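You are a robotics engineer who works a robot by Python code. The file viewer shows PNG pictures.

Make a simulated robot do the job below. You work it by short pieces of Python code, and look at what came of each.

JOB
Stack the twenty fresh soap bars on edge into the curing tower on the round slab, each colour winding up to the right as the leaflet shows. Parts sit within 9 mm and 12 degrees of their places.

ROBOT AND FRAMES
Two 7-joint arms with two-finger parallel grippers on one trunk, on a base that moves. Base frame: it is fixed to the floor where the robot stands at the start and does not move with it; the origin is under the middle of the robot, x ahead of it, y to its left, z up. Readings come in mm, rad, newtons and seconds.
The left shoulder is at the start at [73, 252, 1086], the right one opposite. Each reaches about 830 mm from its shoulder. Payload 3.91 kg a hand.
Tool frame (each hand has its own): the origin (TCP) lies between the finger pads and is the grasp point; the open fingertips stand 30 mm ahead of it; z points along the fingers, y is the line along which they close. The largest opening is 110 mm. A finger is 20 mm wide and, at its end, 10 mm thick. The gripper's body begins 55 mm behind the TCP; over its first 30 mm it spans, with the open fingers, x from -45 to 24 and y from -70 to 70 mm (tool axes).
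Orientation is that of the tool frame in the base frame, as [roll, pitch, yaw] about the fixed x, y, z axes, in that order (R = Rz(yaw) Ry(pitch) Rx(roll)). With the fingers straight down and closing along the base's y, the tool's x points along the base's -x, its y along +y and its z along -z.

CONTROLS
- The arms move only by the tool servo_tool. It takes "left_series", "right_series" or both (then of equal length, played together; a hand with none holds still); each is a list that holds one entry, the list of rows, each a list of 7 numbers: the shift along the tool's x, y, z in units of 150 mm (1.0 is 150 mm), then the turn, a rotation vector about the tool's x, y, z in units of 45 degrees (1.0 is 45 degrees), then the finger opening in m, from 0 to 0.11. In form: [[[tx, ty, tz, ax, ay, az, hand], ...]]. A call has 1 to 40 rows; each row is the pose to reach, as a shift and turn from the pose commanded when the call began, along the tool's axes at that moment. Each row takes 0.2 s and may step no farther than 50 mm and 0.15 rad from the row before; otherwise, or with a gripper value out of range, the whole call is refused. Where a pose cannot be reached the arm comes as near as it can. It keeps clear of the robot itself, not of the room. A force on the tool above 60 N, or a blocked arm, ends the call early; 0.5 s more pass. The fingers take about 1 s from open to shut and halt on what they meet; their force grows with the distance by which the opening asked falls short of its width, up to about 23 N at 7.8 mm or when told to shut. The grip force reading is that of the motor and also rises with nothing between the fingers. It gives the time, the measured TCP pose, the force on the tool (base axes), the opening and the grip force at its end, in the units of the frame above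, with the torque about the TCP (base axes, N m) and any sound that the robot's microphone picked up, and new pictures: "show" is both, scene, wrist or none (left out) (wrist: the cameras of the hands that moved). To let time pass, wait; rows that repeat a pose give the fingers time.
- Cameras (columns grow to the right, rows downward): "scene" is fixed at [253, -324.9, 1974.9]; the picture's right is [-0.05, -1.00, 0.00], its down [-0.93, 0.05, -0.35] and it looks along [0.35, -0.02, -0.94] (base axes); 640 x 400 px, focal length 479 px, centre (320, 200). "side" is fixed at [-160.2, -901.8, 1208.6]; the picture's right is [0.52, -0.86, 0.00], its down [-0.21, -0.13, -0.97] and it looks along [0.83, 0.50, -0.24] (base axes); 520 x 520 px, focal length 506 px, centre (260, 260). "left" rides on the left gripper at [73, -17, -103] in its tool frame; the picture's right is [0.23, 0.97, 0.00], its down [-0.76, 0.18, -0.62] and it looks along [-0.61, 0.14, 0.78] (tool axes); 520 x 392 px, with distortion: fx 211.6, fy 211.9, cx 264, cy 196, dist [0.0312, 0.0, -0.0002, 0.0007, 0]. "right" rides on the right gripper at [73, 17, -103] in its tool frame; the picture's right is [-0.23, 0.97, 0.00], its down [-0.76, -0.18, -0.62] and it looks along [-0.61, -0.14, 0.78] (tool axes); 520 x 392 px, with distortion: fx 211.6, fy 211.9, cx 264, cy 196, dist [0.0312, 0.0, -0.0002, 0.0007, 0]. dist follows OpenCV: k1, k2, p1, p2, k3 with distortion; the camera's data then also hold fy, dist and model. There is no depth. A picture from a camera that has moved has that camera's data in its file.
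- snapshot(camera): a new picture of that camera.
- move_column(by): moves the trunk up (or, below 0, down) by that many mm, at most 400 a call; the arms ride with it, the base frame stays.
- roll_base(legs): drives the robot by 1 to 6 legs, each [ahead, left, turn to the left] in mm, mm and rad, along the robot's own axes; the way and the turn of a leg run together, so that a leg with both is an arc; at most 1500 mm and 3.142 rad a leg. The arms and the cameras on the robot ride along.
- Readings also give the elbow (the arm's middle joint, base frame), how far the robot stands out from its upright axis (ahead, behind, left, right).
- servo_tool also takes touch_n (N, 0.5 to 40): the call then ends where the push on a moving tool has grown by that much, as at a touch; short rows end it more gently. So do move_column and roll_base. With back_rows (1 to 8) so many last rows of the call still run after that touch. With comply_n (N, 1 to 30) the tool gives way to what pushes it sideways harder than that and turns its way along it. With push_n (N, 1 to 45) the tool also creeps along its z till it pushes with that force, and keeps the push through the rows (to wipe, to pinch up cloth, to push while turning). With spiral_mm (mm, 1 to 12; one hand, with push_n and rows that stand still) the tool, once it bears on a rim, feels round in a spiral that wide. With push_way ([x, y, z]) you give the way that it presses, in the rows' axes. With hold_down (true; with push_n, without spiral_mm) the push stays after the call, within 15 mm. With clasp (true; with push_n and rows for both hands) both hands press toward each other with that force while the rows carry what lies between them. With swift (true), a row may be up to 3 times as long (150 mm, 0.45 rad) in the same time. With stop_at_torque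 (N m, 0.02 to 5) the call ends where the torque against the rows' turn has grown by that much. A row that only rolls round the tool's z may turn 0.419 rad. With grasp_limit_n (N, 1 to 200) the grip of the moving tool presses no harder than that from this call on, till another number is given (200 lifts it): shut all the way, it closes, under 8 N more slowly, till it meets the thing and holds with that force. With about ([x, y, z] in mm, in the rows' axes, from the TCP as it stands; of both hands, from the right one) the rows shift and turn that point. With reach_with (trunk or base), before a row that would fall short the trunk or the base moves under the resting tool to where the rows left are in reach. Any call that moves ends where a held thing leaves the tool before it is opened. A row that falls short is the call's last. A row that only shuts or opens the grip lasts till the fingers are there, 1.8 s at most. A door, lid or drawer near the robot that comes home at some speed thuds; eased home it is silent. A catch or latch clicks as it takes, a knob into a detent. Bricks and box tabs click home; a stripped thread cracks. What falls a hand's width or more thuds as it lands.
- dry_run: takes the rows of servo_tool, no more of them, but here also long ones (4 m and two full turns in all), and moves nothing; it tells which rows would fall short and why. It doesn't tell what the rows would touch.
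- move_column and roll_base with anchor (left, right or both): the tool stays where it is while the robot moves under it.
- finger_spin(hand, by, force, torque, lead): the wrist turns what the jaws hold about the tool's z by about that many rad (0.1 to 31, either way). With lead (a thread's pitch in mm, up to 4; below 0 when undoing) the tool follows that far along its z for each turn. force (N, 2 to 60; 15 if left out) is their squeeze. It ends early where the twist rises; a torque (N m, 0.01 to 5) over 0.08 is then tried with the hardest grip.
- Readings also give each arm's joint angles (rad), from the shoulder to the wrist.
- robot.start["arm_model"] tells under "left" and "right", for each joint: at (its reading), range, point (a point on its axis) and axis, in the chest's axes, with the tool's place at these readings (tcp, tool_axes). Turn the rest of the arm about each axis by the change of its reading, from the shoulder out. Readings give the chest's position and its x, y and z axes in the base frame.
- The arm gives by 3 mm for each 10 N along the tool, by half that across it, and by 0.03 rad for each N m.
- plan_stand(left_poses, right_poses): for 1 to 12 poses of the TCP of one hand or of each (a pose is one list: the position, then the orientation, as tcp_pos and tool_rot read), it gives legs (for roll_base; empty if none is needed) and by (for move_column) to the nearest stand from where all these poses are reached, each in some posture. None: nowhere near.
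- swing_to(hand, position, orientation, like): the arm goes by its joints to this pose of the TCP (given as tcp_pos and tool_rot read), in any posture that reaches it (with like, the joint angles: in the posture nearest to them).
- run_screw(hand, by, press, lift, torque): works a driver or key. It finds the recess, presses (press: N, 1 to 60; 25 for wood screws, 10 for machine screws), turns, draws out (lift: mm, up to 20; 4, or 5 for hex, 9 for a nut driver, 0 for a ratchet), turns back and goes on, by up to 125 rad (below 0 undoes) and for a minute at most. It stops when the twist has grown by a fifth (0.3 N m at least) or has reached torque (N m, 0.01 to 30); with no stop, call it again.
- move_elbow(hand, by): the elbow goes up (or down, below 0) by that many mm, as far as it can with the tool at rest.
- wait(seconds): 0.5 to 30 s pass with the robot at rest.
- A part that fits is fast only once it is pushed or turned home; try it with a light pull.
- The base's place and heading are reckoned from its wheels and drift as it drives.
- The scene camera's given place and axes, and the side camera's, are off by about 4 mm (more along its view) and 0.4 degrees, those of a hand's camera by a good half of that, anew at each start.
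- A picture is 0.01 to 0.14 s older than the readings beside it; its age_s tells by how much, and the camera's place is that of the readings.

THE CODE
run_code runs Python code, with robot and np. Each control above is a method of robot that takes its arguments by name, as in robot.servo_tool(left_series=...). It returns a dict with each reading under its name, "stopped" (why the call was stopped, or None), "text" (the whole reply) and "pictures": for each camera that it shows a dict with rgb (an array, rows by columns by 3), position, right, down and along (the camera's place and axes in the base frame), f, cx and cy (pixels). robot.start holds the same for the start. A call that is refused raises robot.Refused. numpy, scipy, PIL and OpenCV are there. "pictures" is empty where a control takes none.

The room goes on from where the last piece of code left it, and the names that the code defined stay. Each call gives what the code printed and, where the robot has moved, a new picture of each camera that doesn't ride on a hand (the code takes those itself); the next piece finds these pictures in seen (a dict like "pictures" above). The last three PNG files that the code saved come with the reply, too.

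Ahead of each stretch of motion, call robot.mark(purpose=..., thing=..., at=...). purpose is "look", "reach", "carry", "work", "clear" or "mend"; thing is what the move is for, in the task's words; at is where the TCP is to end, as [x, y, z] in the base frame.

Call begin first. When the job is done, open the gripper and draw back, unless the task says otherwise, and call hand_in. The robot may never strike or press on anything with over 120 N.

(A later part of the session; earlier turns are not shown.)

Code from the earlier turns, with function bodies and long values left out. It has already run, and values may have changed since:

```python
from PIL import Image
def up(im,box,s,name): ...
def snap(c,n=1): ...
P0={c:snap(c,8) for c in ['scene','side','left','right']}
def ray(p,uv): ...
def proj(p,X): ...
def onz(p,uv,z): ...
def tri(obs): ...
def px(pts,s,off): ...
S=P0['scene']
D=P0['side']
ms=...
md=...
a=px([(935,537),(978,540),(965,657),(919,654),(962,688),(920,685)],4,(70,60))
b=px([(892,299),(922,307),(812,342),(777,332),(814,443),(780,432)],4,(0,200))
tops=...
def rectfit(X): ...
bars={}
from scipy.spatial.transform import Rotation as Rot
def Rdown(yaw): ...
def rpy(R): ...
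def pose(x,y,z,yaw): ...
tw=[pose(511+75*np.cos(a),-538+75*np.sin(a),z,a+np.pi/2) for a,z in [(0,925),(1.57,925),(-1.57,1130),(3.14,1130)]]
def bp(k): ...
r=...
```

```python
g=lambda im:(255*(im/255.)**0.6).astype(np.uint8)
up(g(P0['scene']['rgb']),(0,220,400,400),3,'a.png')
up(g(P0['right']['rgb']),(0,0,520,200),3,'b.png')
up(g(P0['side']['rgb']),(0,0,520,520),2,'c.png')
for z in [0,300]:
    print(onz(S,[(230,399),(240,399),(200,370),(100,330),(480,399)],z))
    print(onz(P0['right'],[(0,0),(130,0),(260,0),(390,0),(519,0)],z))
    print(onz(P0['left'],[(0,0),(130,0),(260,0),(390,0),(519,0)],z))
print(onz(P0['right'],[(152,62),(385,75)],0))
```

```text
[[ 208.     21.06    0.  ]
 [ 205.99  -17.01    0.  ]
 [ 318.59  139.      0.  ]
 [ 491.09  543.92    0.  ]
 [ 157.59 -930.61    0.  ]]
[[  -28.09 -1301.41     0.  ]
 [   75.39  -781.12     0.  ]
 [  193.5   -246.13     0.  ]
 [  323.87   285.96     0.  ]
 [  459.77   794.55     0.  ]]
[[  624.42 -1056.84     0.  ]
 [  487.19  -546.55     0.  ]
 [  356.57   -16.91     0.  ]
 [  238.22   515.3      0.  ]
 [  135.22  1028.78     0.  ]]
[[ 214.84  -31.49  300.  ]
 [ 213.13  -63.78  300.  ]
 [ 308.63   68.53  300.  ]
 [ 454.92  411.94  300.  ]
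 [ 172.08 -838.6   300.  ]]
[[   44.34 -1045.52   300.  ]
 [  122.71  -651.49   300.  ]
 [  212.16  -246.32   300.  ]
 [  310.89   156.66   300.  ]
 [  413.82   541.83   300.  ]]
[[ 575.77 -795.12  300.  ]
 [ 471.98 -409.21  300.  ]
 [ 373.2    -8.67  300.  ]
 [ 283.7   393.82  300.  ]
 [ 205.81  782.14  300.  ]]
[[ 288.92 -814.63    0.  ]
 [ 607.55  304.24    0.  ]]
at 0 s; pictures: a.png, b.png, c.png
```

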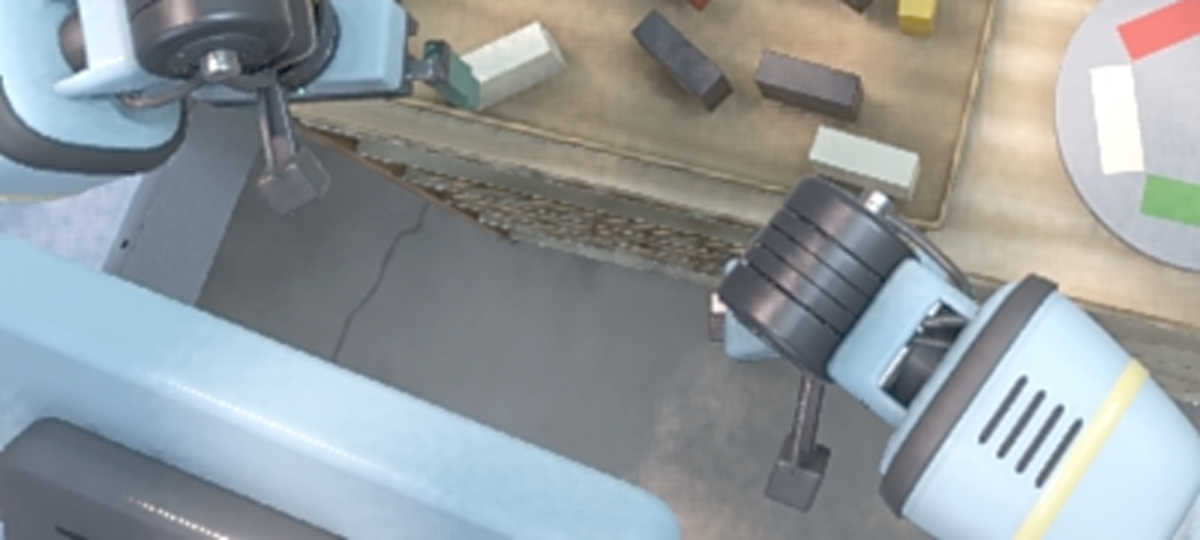

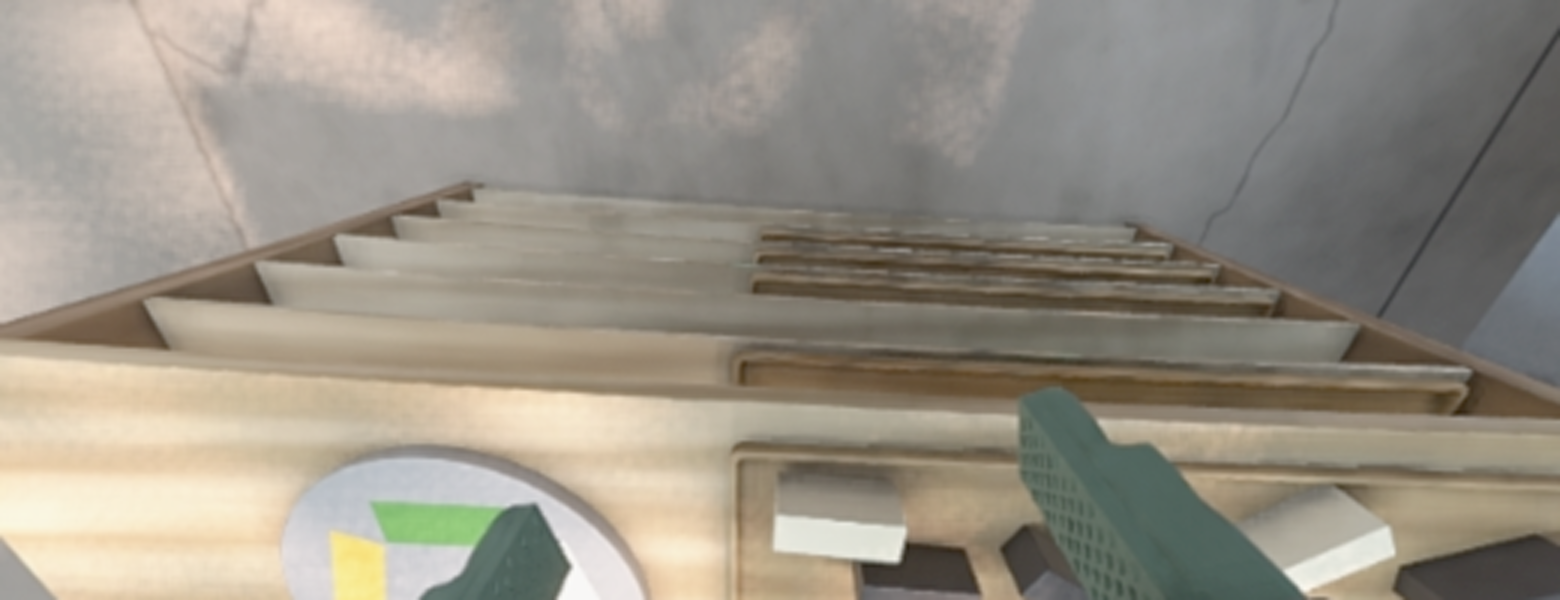

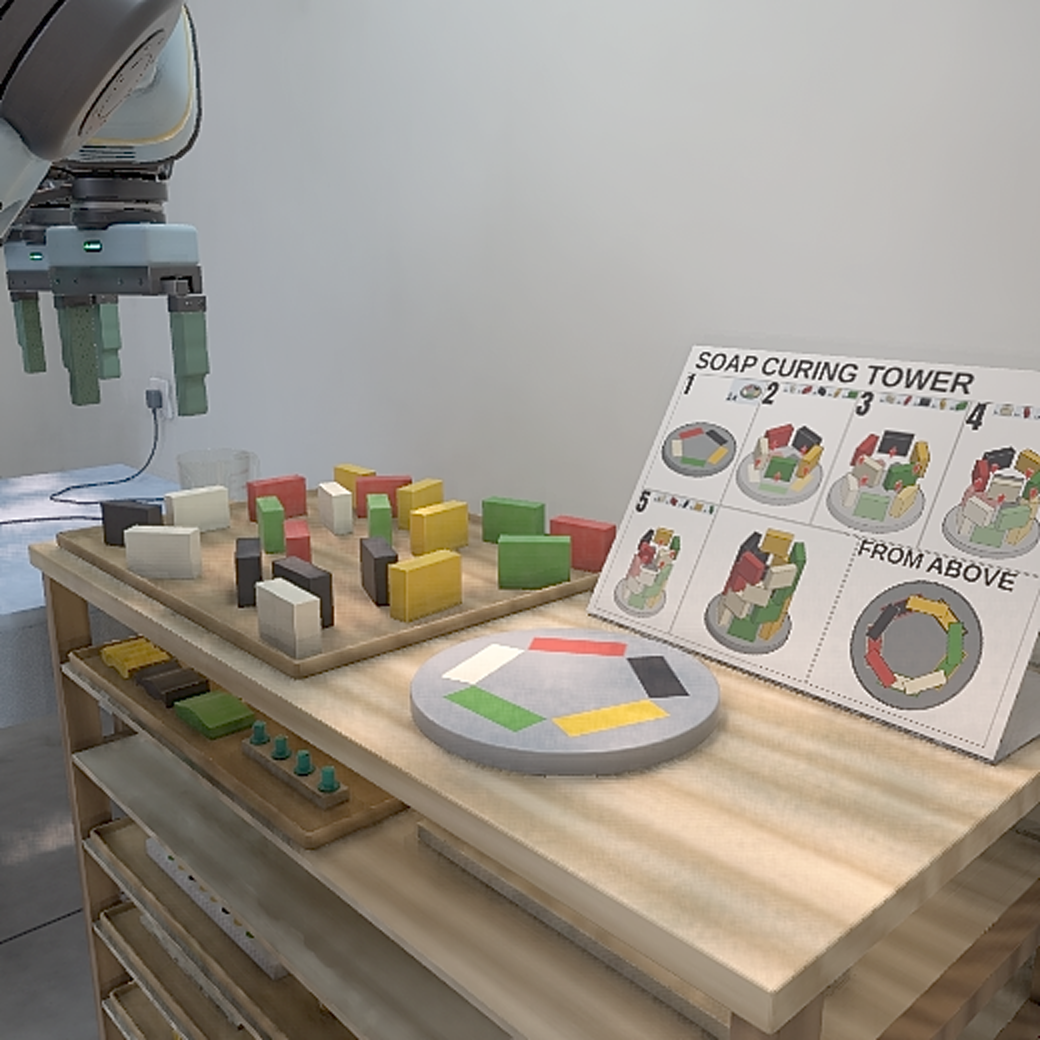

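```python
for p in [(1300,-200),(1100,-200),(1000,-250),(950,-400),(850,-600),(700,-200)]:
    r=robot.plan_stand(right_poses=[pose(p[0],p[1],950,np.pi)]); 
    print(p,r['legs'],r['by'], None if not r['legs'] else round(r['legs'][0][0]*.961-r['legs'][0][1]*.276))
print('blue counter foot',onz(S,[(87,270),(65,320)],0))
for z in (700,750,800): print(z,onz(S,[(122,92),(35,310)],z))
AM=robot.start['arm_model']
def fk_chest(h,q,full=False):
    m=AM[h]; R=np.eye(3); t=np.zeros(3); pts=[];axs=[]
    for i in range(7):
        a=np.array(m['axis'][i]);a=a/np.linalg.norm(a);p=np.array(m['point'][i])
        pts.append(R@p+t);axs.append(R@a)
        Ri=Rot.from_rotvec(a*(q[i]-m['at'][i])).as_matrix()
        t=R@(p-Ri@p)+t; R=R@Ri
    X=R@np.array(m['tcp'])+t; Rt=R@np.array(m['tool_axes']).T
    return (X,Rt,np.array(pts),np.array(axs)) if full else (X,Rt)
X,Rt,pts,axs=fk_chest('right',np.zeros(7),True); print(X,Rt,pts,axs,sep='\n')
```

```text
(1300, -200) None None None
(1100, -200) None None None
(1000, -250) [[225.0, 75.0, 0.0], [0.0, 0.0, 0.524]] 0.0 196
(950, -400) [[150.0, -150.0, 0.0], [0.0, 0.0, 1.047]] 0.0 186
(850, -600) [[150.0, -150.0, 0.0], [0.0, 0.0, 0.524]] 0.0 186
(700, -200) [[150.0, 0.0, 0.0]] 0.0 144
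blue counter foot [[738.94 624.89   0.  ]
 [537.91 689.05   0.  ]]
700 [[1127.    246.43  700.  ]
 [ 466.89  411.63  700.  ]]
750 [[1092.72  224.02  750.  ]
 [ 458.5   382.74  750.  ]]
800 [[1058.45  201.62  800.  ]
 [ 450.11  353.85  800.  ]]
[  20.02 -252.07 -830.01]
[[-1.  0.  0.]
 [ 0.  1. -0.]
 [-0. -0. -1.]]
[[  20.   -182.      0.  ]
 [  20.   -252.      0.  ]
 [  19.98 -251.96  -99.86]
 [  50.02 -251.97 -332.78]
 [  20.01 -251.97 -431.09]
 [  20.04 -251.99 -640.01]
 [  20.09 -252.01 -694.99]]
[[ 0. -1.  0.]
 [-1.  0. -0.]
 [ 0. -0. -1.]
 [-0. -1.  0.]
 [ 0. -0. -1.]
 [-0. -1.  0.]
 [ 0. -0. -1.]]
at 0 s; pictures: scene, side
```

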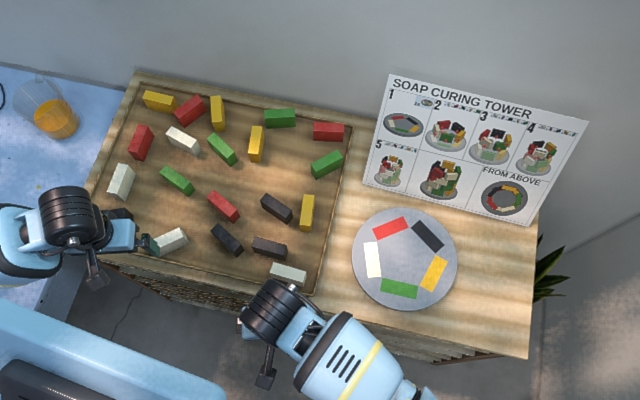

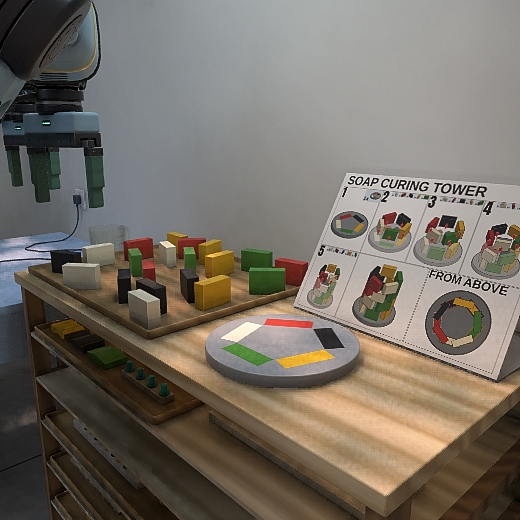

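```python
for q4 in [0.035,0.3,0.6,1.0,2.0,2.3,2.4,2.513]:
    X,Rt,pts,axs=fk_chest('right',np.array([0,0,0,q4,0,0,0]),True); print(q4,np.linalg.norm(pts[5]-pts[1]))
up(g(P0['left']['rgb']),(260,0,520,330),3,'a.png')
up(g(P0['scene']['rgb']),(0,40,200,340),4,'b.png')
up(g(P0['side']['rgb']),(0,90,160,300),6,'c.png')
```

```text
0.035 640.9580401747825
0.3 641.7979346510326
0.6 629.1995226953458
1.0 590.5539742588926
2.0 396.8740064763654
2.3 317.06609983015517
2.4 288.8241438449398
2.513 256.07996167435084
at 0 s; pictures: a.png, b.png, c.png
```

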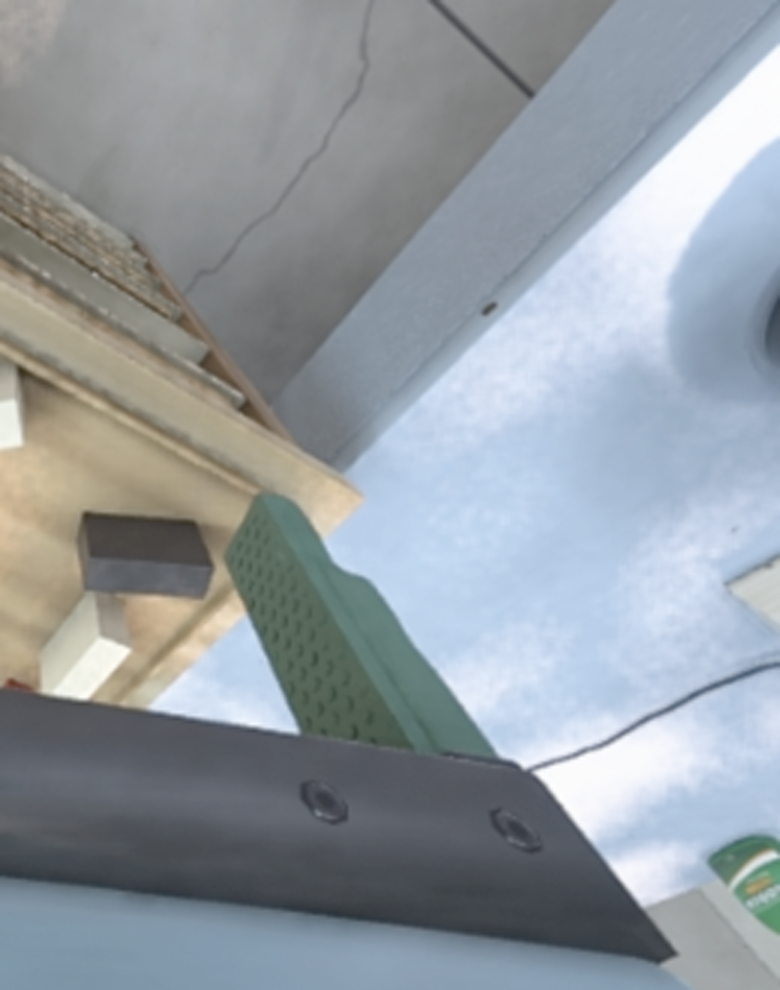

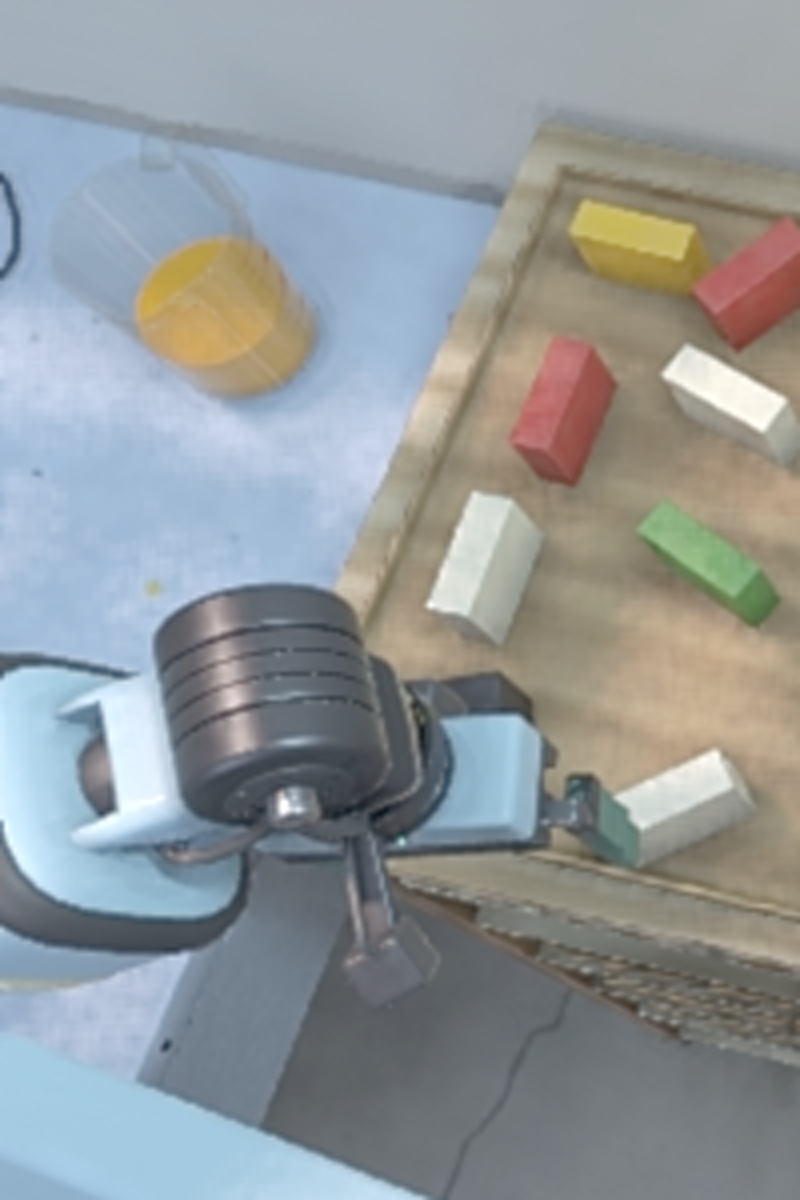

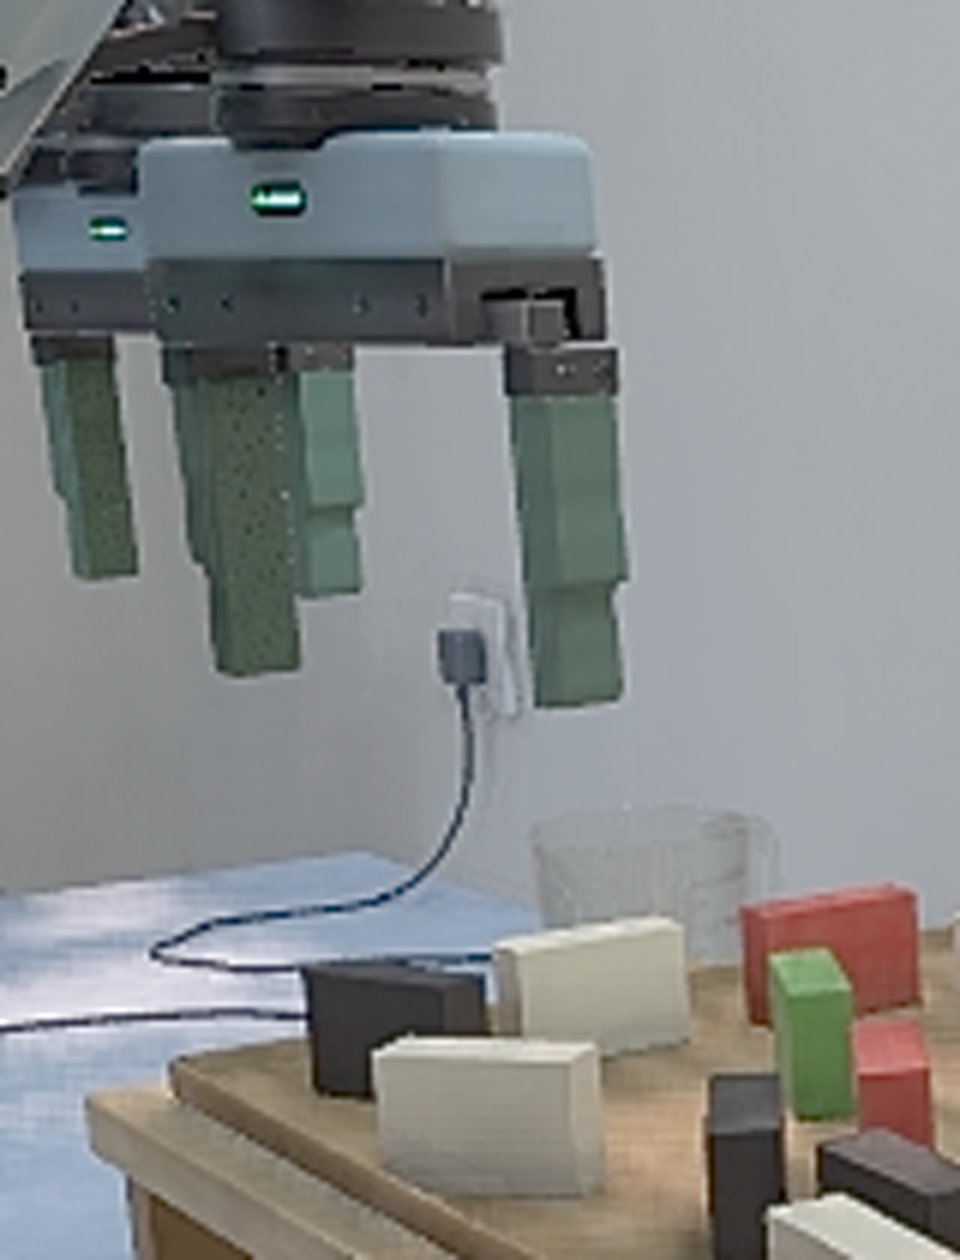

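```python
X,e=tri([(S,px((165,1046),4,(0,40))),(P0['left'],px((489,309),3,(260,0)))]); print('counter dot',X,e,X[0]*.961-X[1]*.276,X[0]*.276+X[1]*.961)
src=r'''
import numpy as np, cv2
from scipy.spatial.transform import Rotation as Rot
from scipy.ndimage import map_coordinates
from scipy.optimize import least_squares
SG=np.array([[sx,sy,sz] for sx in(-1,1) for sy in(-1,1) for sz in(-1,1)],float)
EDG=[(i,j) for i in range(8) for j in range(i+1,8) if np.abs(SG[i]-SG[j]).sum()==2]
def Rz(a):
    c,s=np.cos(a),np.sin(a); return np.array([[c,-s,0],[s,c,0],[0,0,1.]])
def corr(p,d):
    q=dict(p); C=np.c_[p['right'],p['down'],p['along']]
    U,_,Vt=np.linalg.svd(C); C=U@Vt
    q['position']=p['position']+C@d[:3]; C2=C@Rot.from_rotvec(d[3:6]).as_matrix()
    q['right'],q['down'],q['along']=C2.T; return q
def hit(o,X,box,m=0.,tmax=0.995):
    c,R,h=box; a=(o-c)@R; d=(X-o)@R; d=np.where(np.abs(d)<1e-9,1e-9,d)
    t1=(-(h+m)-a)/d; t2=((h+m)-a)/d
    lo=np.minimum(t1,t2).max(1); hi=np.maximum(t1,t2).min(1)
    return (lo<hi)&(hi>0)&(lo<tmax)
def hitcap(o,X,a,b,r):
    out=np.zeros(len(X),bool); d=X-o; L=np.linalg.norm(d,axis=1); d=d/L[:,None]
    for s in np.linspace(0,1,12):
        c=a+(b-a)*s-o; t=d@c; out|=(np.linalg.norm(c-t[:,None]*d,axis=1)<r)&(t>0)&(t<L)
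    return out
def gripboxes(T,R,w):
    B=[(T+R@np.array([-10.5,0,-88]),R,np.array([35.5,68,34.]))]
    for s in(-1,1):
        B.append((T+R@np.array([0,s*(w/2+5),18]),R,np.array([11,6,13.])))
        B.append((T+R@np.array([0,s*(w/2+8),-25]),R,np.array([12.5,9,33.])))
    return B
def boxsamples(p,box,proj,step=3.):
    c,R,h=box; o=(p['position']-c)@R; out=[]
    for i,j in EDG:
        ax=int(np.argmax(np.abs(SG[i]-SG[j]))); vis=[o[k]*SG[i][k]>h[k] for k in range(3) if k!=ax]
        if not any(vis): continue
        A=c+R@(SG[i]*h);B=c+R@(SG[j]*h)
        if min((A-p['position'])@p['along'],(B-p['position'])@p['along'])<20: continue
        uv=proj(p,[A,B]); n=int(min(14,np.linalg.norm(uv[0]-uv[1])/step))
        if n<2: continue
        for s in np.linspace(0.15,0.85,n):
            out.append((SG[i]+(SG[j]-SG[i])*s,(SG[j]-SG[i])/2,all(vis)))
    return out
def search(p,X,Tn,proj,r,thr=5.):
    im=p['f32']; uv=proj(p,X); t=proj(p,X+Tn*0.5)-uv; t/=np.linalg.norm(t,axis=1,keepdims=True)+1e-12; n=np.c_[-t[:,1],t[:,0]]
    ts=np.arange(-r-1.5,r+1.51,0.25); prof=0
    for k in(-1,0,1):
        pts=uv[:,None,:]+n[:,None,:]*ts[None,:,None]+t[:,None,:]*k
        prof=prof+np.stack([map_coordinates(im[...,c],[pts[...,1],pts[...,0]],order=1,mode='nearest') for c in range(3)],-1)/3
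    gr=np.linalg.norm(prof[:,6:]-prof[:,:-6],axis=-1); tt=ts[3:-3]
    pk=np.zeros_like(gr,bool); pk[:,1:-1]=(gr[:,1:-1]>=gr[:,:-2])&(gr[:,1:-1]>=gr[:,2:])
    sc=np.sqrt(gr)*pk*np.exp(-0.5*(tt/(0.8*r))**2); k=sc.argmax(1); k=np.clip(k,2,len(tt)-3); I=np.arange(len(k))
    a,b,c=gr[I,k-2],gr[I,k],gr[I,k+2]; off=tt[k]+0.5*np.clip(0.5*(a-c)/(a-2*b+c-1e-9),-1,1)
    H,W=im.shape[:2]
    ok=(b>thr)&(sc.max(1)>0)&(uv[:,0]>4)&(uv[:,0]<W-5)&(uv[:,1]>4)&(uv[:,1]<H-5)
    return uv+n*off[:,None],n,ok,b
'''
open('vis.py','w').write(src); exec(src)
st=robot.start
def Rof(r,h): return Rot.from_euler('xyz',r[h+'_tool_rot']).as_matrix()
def armpts(r,h):
    X,Rt,pts,axs=fk_chest(h,np.array(r[h+'_joint angles']),True)
    C=np.array(r['chest axes']).T; return np.array(r['chest position'])+np.vstack([pts,X])@C.T
def annotate(p,cam,r):
    p['cam']=cam; p['occ']=[]; p['caps']=[]
    for h in ['left','right']:
        T=np.array(r[h+'_tcp_pos']);R=Rof(r,h)
        p['occ']+=gripboxes(T,R,r[h+'_grip_width'])
        if cam!=h:
            A=armpts(r,h); p['caps']+=[(A[1],A[3],85),(A[3],A[5],80),(A[5],A[6],72),(T+R@[30,0,-120],T+R@[78,0,-103],30)]
    return p
for c in P0: annotate(P0[c],c,st)
# marks: phase
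cen={c:np.mean([tri([(S,u),(D,v)])[0] for u,v in zip(px(ms[c],5,(350,60)),px(md[c],4,(0,200)))],0) for c in ms}
C0=np.mean(list(cen.values()),0); print(C0)
for c in cen: d=cen[c]-C0; print(c,np.hypot(d[0],d[1]),np.degrees(np.arctan2(d[1],d[0])))
```

```text
counter dot [475.31 359.37 769.89] [array([0.2, 0.4]), array([-0. ,  0.6])] 357.58539652694117 476.5415535248262
[ 515.24 -536.43  882.29]
red 76.04670230329022 19.81824707598405
black 76.55298418518949 -52.08006829730272
yellow 75.98308552710192 -124.22222874751351
green 76.1364338847599 163.68669423957098
white 76.10028404450807 92.09702918284947
at 0 s; pictures: none, as the robot has not moved
```

```python
src2=r'''
COL=['G','Y','K','R','W']
def barbox(b,dims): # b: x,y,yaw,zbottom
    return (np.array([b[0],b[1],b[3]+dims[2]/2]),Rz(b[2]),np.array(dims[:3])/2)
def markbox(ring,i): # ring: cx,cy,phase,r,z,L,W
    a=ring[2]+i*2*np.pi/5
    return (np.array([ring[0]+ring[3]*np.cos(a),ring[1]+ring[3]*np.sin(a),ring[4]]),Rz(a+np.pi/2),np.array([ring[5]/2,ring[6]/2,0.]))
def occluded(p,X,boxes,m=1.5):
    o=p['position']; oc=np.zeros(len(X),bool)
    for b in boxes: oc|=hit(o,X,b,m)
    for b in p['occ']: oc|=hit(o,X,b,2.)
    for a,b,r in p['caps']: oc|=hitcap(o,X,a,b,r)
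    return oc
def measure_box(p,box,others,r,flat=False,thr=6.):
    if flat:
        sm=[(np.array([s,sy,0.]),np.array([1.,0,0])) for sy in(-1,1) for s in np.linspace(-.85,.85,10)]+[(np.array([sx,s,0.]),np.array([0,1.,0])) for sx in(-1,1) for s in np.linspace(-.65,.65,4)]
        if (box[0]-p['position'])@p['along']<30: return None
    else: sm=boxsamples(p,box,proj)
    if not sm: return None
    Lc=np.array([s[0] for s in sm]); Tn=np.array([s[1] for s in sm]); c,R,h=box
    X=c+(Lc*h)@R.T; uv,n,ok,gm=search(p,X,Tn@R.T,proj,r,thr)
    ok&=~occluded(p,X,others)
    if ok.sum()<3: return None
    return Lc[ok],uv[ok],n[ok],gm[ok]
def draw(p,boxes,name=None,s=3,box=None,pts=None):
    im=cv2.resize(p['rgb'],None,fx=s,fy=s,interpolation=cv2.INTER_CUBIC)
    for b in boxes:
        c,R,h=b; o=(p['position']-c)@R
        for i,j in EDG:
            ax=int(np.argmax(np.abs(SG[i]-SG[j])))
            if not any(o[k]*SG[i][k]>h[k] for k in range(3) if k!=ax): continue
            X=c+((SG[i]+(SG[j]-SG[i])*np.linspace(0,1,5)[:,None])*h)@R.T
            if ((X-p['position'])@p['along']).min()<20: continue
            uv=(proj(p,X)+.5)*s-.5
            if np.abs(uv).max()>1e4: continue
            cv2.polylines(im,[np.round(uv*16).astype(np.int32)],False,(0,255,255),1,cv2.LINE_AA,4)
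    if pts is not None:
        for u in (pts+.5)*s-.5: cv2.circle(im,(int(u[0]),int(u[1])),1,(255,0,255),-1)
    if box: im=im[box[1]*s:box[3]*s,box[0]*s:box[2]*s]
    if name: Image.fromarray(im).save(name)
    return im
'''
open('vis2.py','w').write(src2); exec(src2)
names=list(bars); 
par={'dims':np.array([76,25,52.]),'zt':np.array([870.]),'ring':np.array([515.2,-536.4,np.radians(163.8),76.1,882.3,83.5,30.5])}
for k in names: par[k]=bars[k].copy()
par['W3'][:2]+=[-1.5,4]
for c in P0: par['c_'+c]=np.zeros(6)
SIG={'scene':np.array([3,3,6,.005,.005,.005]),'side':np.array([3,3,6,.005,.005,.005]),'left':np.array([1.7,1.7,3,.003,.003,.003]),'right':np.array([1.7,1.7,3,.003,.003,.003])}
def pack(par,keys): return np.concatenate([par[k] for k in keys])
def unpack(x,par,keys):
    q=dict(par);i=0
    for k in keys: n=len(par[k]); q[k]=x[i:i+n]; i+=n
    return q
def obj(par,k):
    if k[0]=='m': return markbox(par['ring'],int(k[1]))
    return barbox(np.r_[par[k],par['zt']],par['dims'])
for it,r in enumerate([3,2.5,2,1.5,1.5]):
    obs=[]
    for c in P0:
        p=corr(P0[c],par['c_'+c])
        for k in names+['m%d'%i for i in range(5)]:
            m=measure_box(p,obj(par,k),[obj(par,j) for j in names if j!=k],r,k[0]=='m')
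            if m: obs.append((c,k,m))
    keys=list(par)
    def res(x):
        q=unpack(x,par,keys); ps={c:corr(P0[c],q['c_'+c]) for c in P0}; out=[]
        for c,k,(Lc,uv,n,gm) in obs:
            cc,R,h=obj(q,k); e=((proj(ps[c],cc+(Lc*h)@R.T)-uv)*n).sum(1)
            out.append(np.sign(e)*np.sqrt(np.log1p((e/0.5)**2))*0.6)
        for c in P0: out.append(q['c_'+c]/SIG[c])
        return np.concatenate(out)
    s=least_squares(res,pack(par,keys),x_scale='jac',max_nfev=12); par=unpack(s.x,par,keys)
    print(it,len(s.fun),np.sqrt(np.mean(s.fun**2)),par['dims'],par['zt'],par['ring'])
for c in P0: print(c,par['c_'+c][:3],np.degrees(par['c_'+c][3:]))
for k in names: print(k,par[k][:2],np.degrees(par[k][2]).round(1))
allb=[obj(par,k) for k in names+['m%d'%i for i in range(5)]]
draw(corr(S,par['c_scene']),allb,'a.png',4,(90,70,470,320))
draw(corr(D,par['c_side']),allb,'b.png',4,(30,220,380,400))
a=draw(corr(P0['left'],par['c_left']),allb,None,3,(0,0,520,250));b=draw(corr(P0['right'],par['c_right']),allb,None,3,(0,130,520,270))
Image.fromarray(np.vstack([a,b])).save('c.png')
```

```text
0 2433 0.3590200842434113 [76.77 25.28 53.37] [868.22] [ 512.38 -536.78    2.86   76.19  882.79   83.66   31.95]
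1 2490 0.3126493279629333 [76.96 25.24 53.5 ] [867.84] [ 512.48 -537.01    2.86   76.19  882.62   83.69   31.96]
2 2483 0.2957789691176148 [76.96 25.24 53.48] [867.86] [ 512.55 -537.05    2.86   76.2   882.6    83.7    31.96]
3 2478 0.28757843388510435 [76.94 25.24 53.49] [867.84] [ 512.56 -537.08    2.86   76.2   882.6    83.7    31.96]
4 2479 0.28711731374294636 [76.93 25.24 53.49] [867.88] [ 512.55 -537.06    2.86   76.2   882.64   83.69   31.96]
scene [-1.41 -0.18 -5.3 ] [-0.11  0.11 -0.05]
side [ 3.63 -0.49  2.71] [-0.14 -0.29  0.08]
left [-1.89 -0.35 -0.78] [ 0.01 -0.13  0.19]
right [ 2.12 -1.29 -1.24] [0.1  0.14 0.07]
Y1 [953.18  55.55] 71.4
R1 [923.37 -22.1 ] -50.1
Y2 [912.27 -94.08] 4.6
G1 [ 890.85 -255.21] -88.6
R2 [ 844.44 -377.49] 83.5
R3 [838.25  98.3 ] -16.5
W1 [836.37  -9.05] 56.0
G2 [ 807.99 -107.22] 42.2
Y3 [ 818.4  -192.85] -8.4
G3 [ 752.66 -367.56] -62.7
W2 [731.86 137.67] -15.3
G4 [727.66   0.78] 51.2
R4 [ 654.49 -113.38] 46.2
K1 [ 643.06 -240.82] 51.0
Y4 [ 627.65 -313.63] -10.5
K2 [ 570.46 -124.35] 45.3
K3 [ 545.22 -223.51] 71.4
W3 [573.24  13.53] -66.6
W4 [ 482.32 -264.77] 70.3
K4 [638.83 149.24] -82.7
at 0 s; pictures: a.png, b.png, c.png
```

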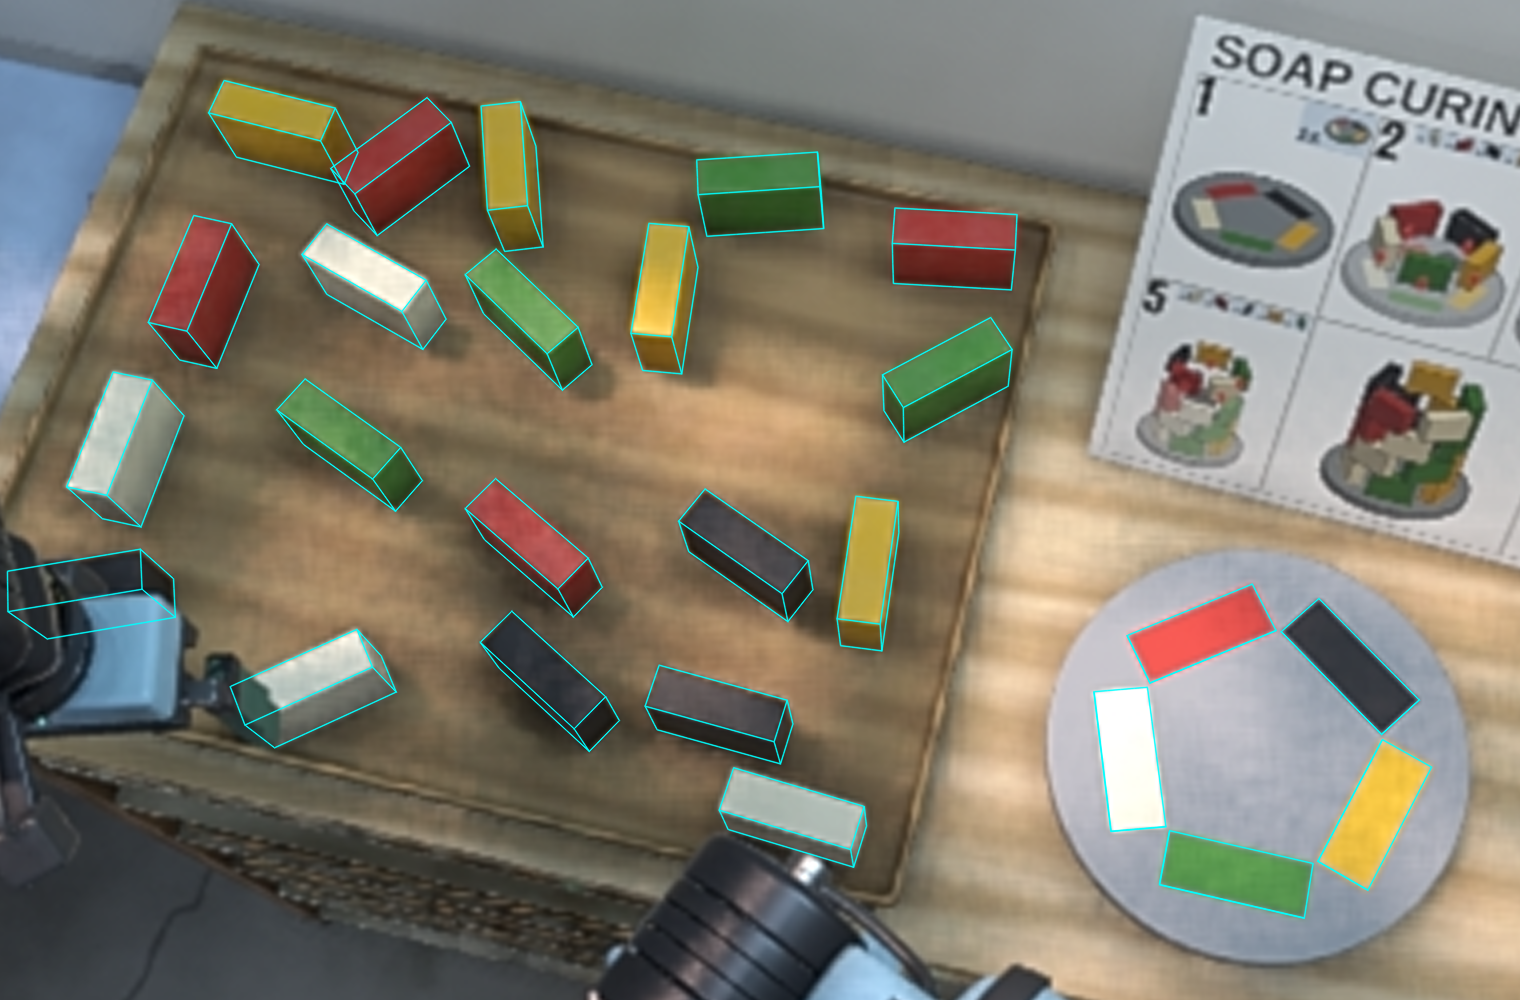

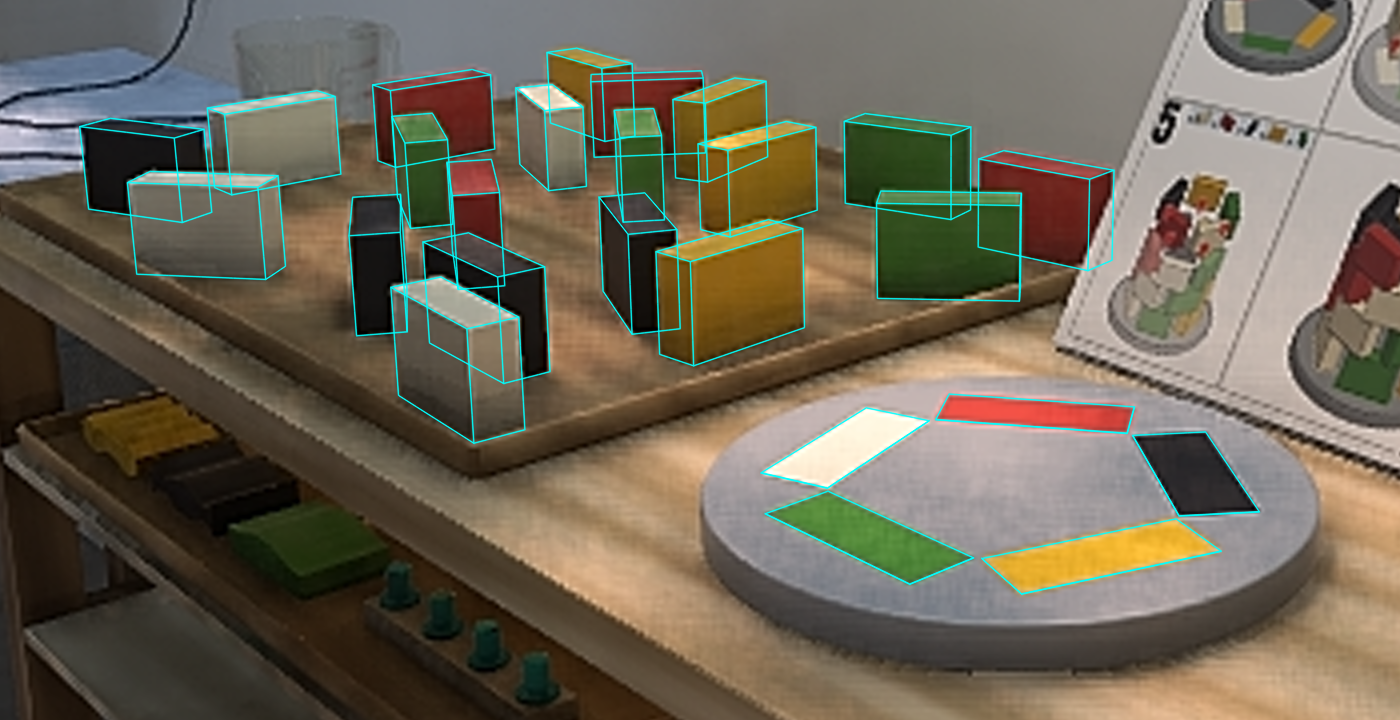

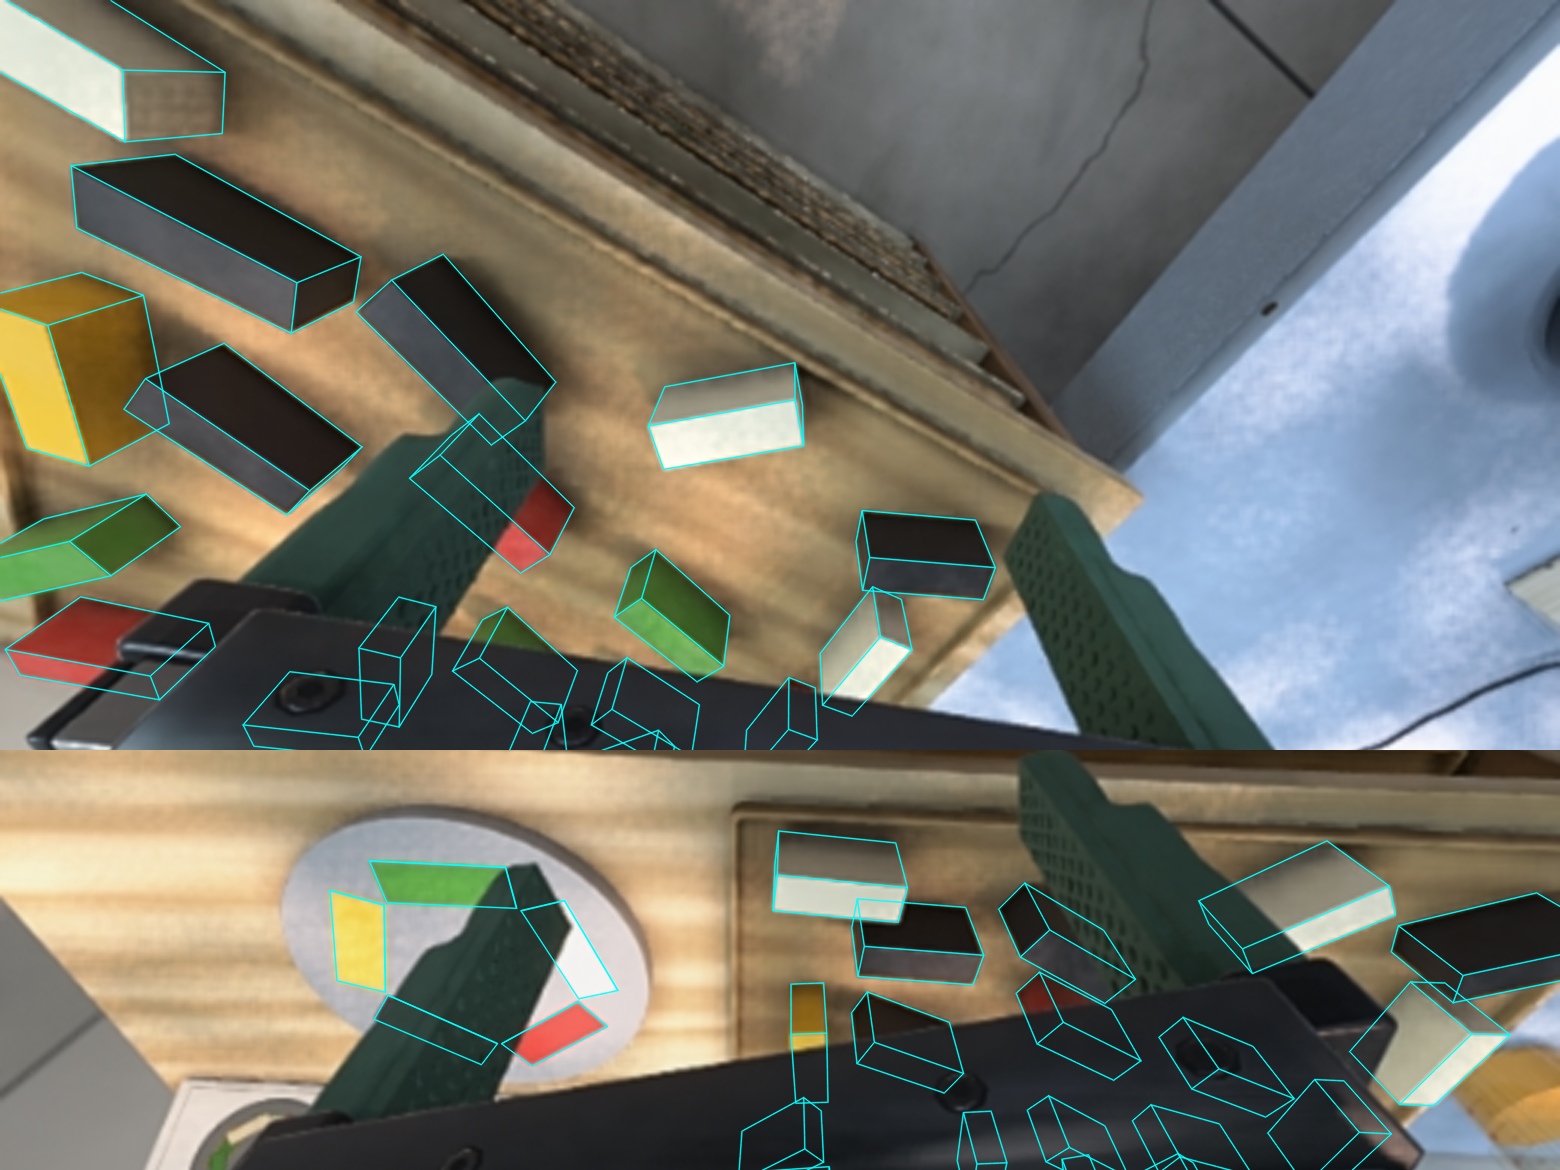

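```python
Sc=corr(S,par['c_scene']);Dc=corr(D,par['c_side'])
L0=tri([(Sc,px((62,615),5,(350,60))),(Dc,px((68,735),5,(280,160)))])[0]
L1=tri([(Sc,px((893,834),5,(350,60))),(Dc,px((1087,1103),5,(280,160)))])[0]
L2=tri([(Sc,px((196,69),5,(350,60))),(Dc,px((331,64),5,(280,160)))])[0]
ex=(L1-L0)/np.linalg.norm(L1-L0); ey=L2-L0-ex*((L2-L0)@ex); ey/=np.linalg.norm(ey); print(L0,L1,L2,np.degrees(np.arctan2(ex[1],ex[0])))
def rect(p,x0,x1,y0,y1,s):
    xs,ys=np.meshgrid(np.arange(x0,x1,1/s),np.arange(y1,y0,-1/s)); uv=proj(p,L0+xs.reshape(-1,1)*ex+ys.reshape(-1,1)*ey).astype(np.float32)
    return cv2.remap(p['rgb'],uv[:,0].reshape(xs.shape),uv[:,1].reshape(xs.shape),cv2.INTER_CUBIC)
a=g(rect(Dc,270,400,0,130,6)); Image.fromarray(np.hstack([a,g(rect(Sc,270,400,0,130,6))])).save('a.png')
Image.fromarray(g(rect(Dc,0,420,0,300,3.5))).save('b.png')
print('slab R',np.linalg.norm(onz(Sc,px([(10,975),(538,1020),(275,736),(280,1255)],5,(350,60)),882.6)[:,:2]-par['ring'][:2],axis=1))
def rectpts(c,yaw,hx,hy,n=12):
    t=np.linspace(-1,1,n); p=np.r_[np.c_[t*hx,t*0+hy],np.c_[t*hx,t*0-hy],np.c_[t*0+hx,t*hy],np.c_[t*0-hx,t*hy]]
    return c+p@Rz(yaw)[:2,:2].T
for k in names:
    F=rectpts(par[k][:2],par[k][2],12.5,25+16); B=rectpts(par[k][:2],par[k][2],38.5,12.7)
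    d=[(np.linalg.norm(F[:,None]-rectpts(par[j][:2],par[j][2],38.5,12.7)[None],axis=2).min().round(),j) for j in names if j!=k]
    d2=[(np.linalg.norm(B[:,None]-rectpts(par[j][:2],par[j][2],38.5,12.7)[None],axis=2).min().round(),j) for j in names if j!=k]
    print(k,min(d),min(d2))
print('table back edge',onz(Sc,[(136,70),(250,94),(370,119)],864), 'counter back',onz(Sc,px([(0,103),(497,205)],4,(0,40)),785))
```

```text
[ 711.44 -455.29  864.43] [ 574.73 -850.56  867.26] [ 850.08 -501.91 1126.65] -109.07737004476951
slab R [123.2  124.14 123.96 125.19]
Y1 (np.float64(40.0), 'R1') (np.float64(21.0), 'R1')
R1 (np.float64(3.0), 'Y1') (np.float64(20.0), 'Y2')
Y2 (np.float64(9.0), 'R1') (np.float64(20.0), 'R1')
G1 (np.float64(33.0), 'Y3') (np.float64(23.0), 'Y3')
R2 (np.float64(23.0), 'G3') (np.float64(48.0), 'G3')
R3 (np.float64(27.0), 'W1') (np.float64(36.0), 'W2')
W1 (np.float64(22.0), 'R1') (np.float64(24.0), 'G2')
G2 (np.float64(35.0), 'Y3') (np.float64(24.0), 'W1')
Y3 (np.float64(22.0), 'G2') (np.float64(23.0), 'G1')
G3 (np.float64(39.0), 'R2') (np.float64(48.0), 'R2')
W2 (np.float64(54.0), 'K4') (np.float64(36.0), 'R3')
G4 (np.float64(41.0), 'W1') (np.float64(57.0), 'R4')
R4 (np.float64(15.0), 'K2') (np.float64(27.0), 'K2')
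K1 (np.float64(31.0), 'Y4') (np.float64(22.0), 'Y4')
Y4 (np.float64(1.0), 'K1') (np.float64(22.0), 'K1')
K2 (np.float64(16.0), 'R4') (np.float64(23.0), 'K3')
K3 (np.float64(8.0), 'W4') (np.float64(21.0), 'W4')
W3 (np.float64(73.0), 'K4') (np.float64(62.0), 'K2')
W4 (np.float64(9.0), 'K3') (np.float64(21.0), 'K3')
K4 (np.float64(12.0), 'W2') (np.float64(38.0), 'W2')
table back edge [[1082.15  141.4   864.  ]
 [ 988.22 -174.09  864.  ]
 [ 894.11 -492.88  864.  ]] counter back [[1178.28  581.04  785.  ]
 [1069.92  203.6   785.  ]]
at 0 s; pictures: a.png, b.png
```

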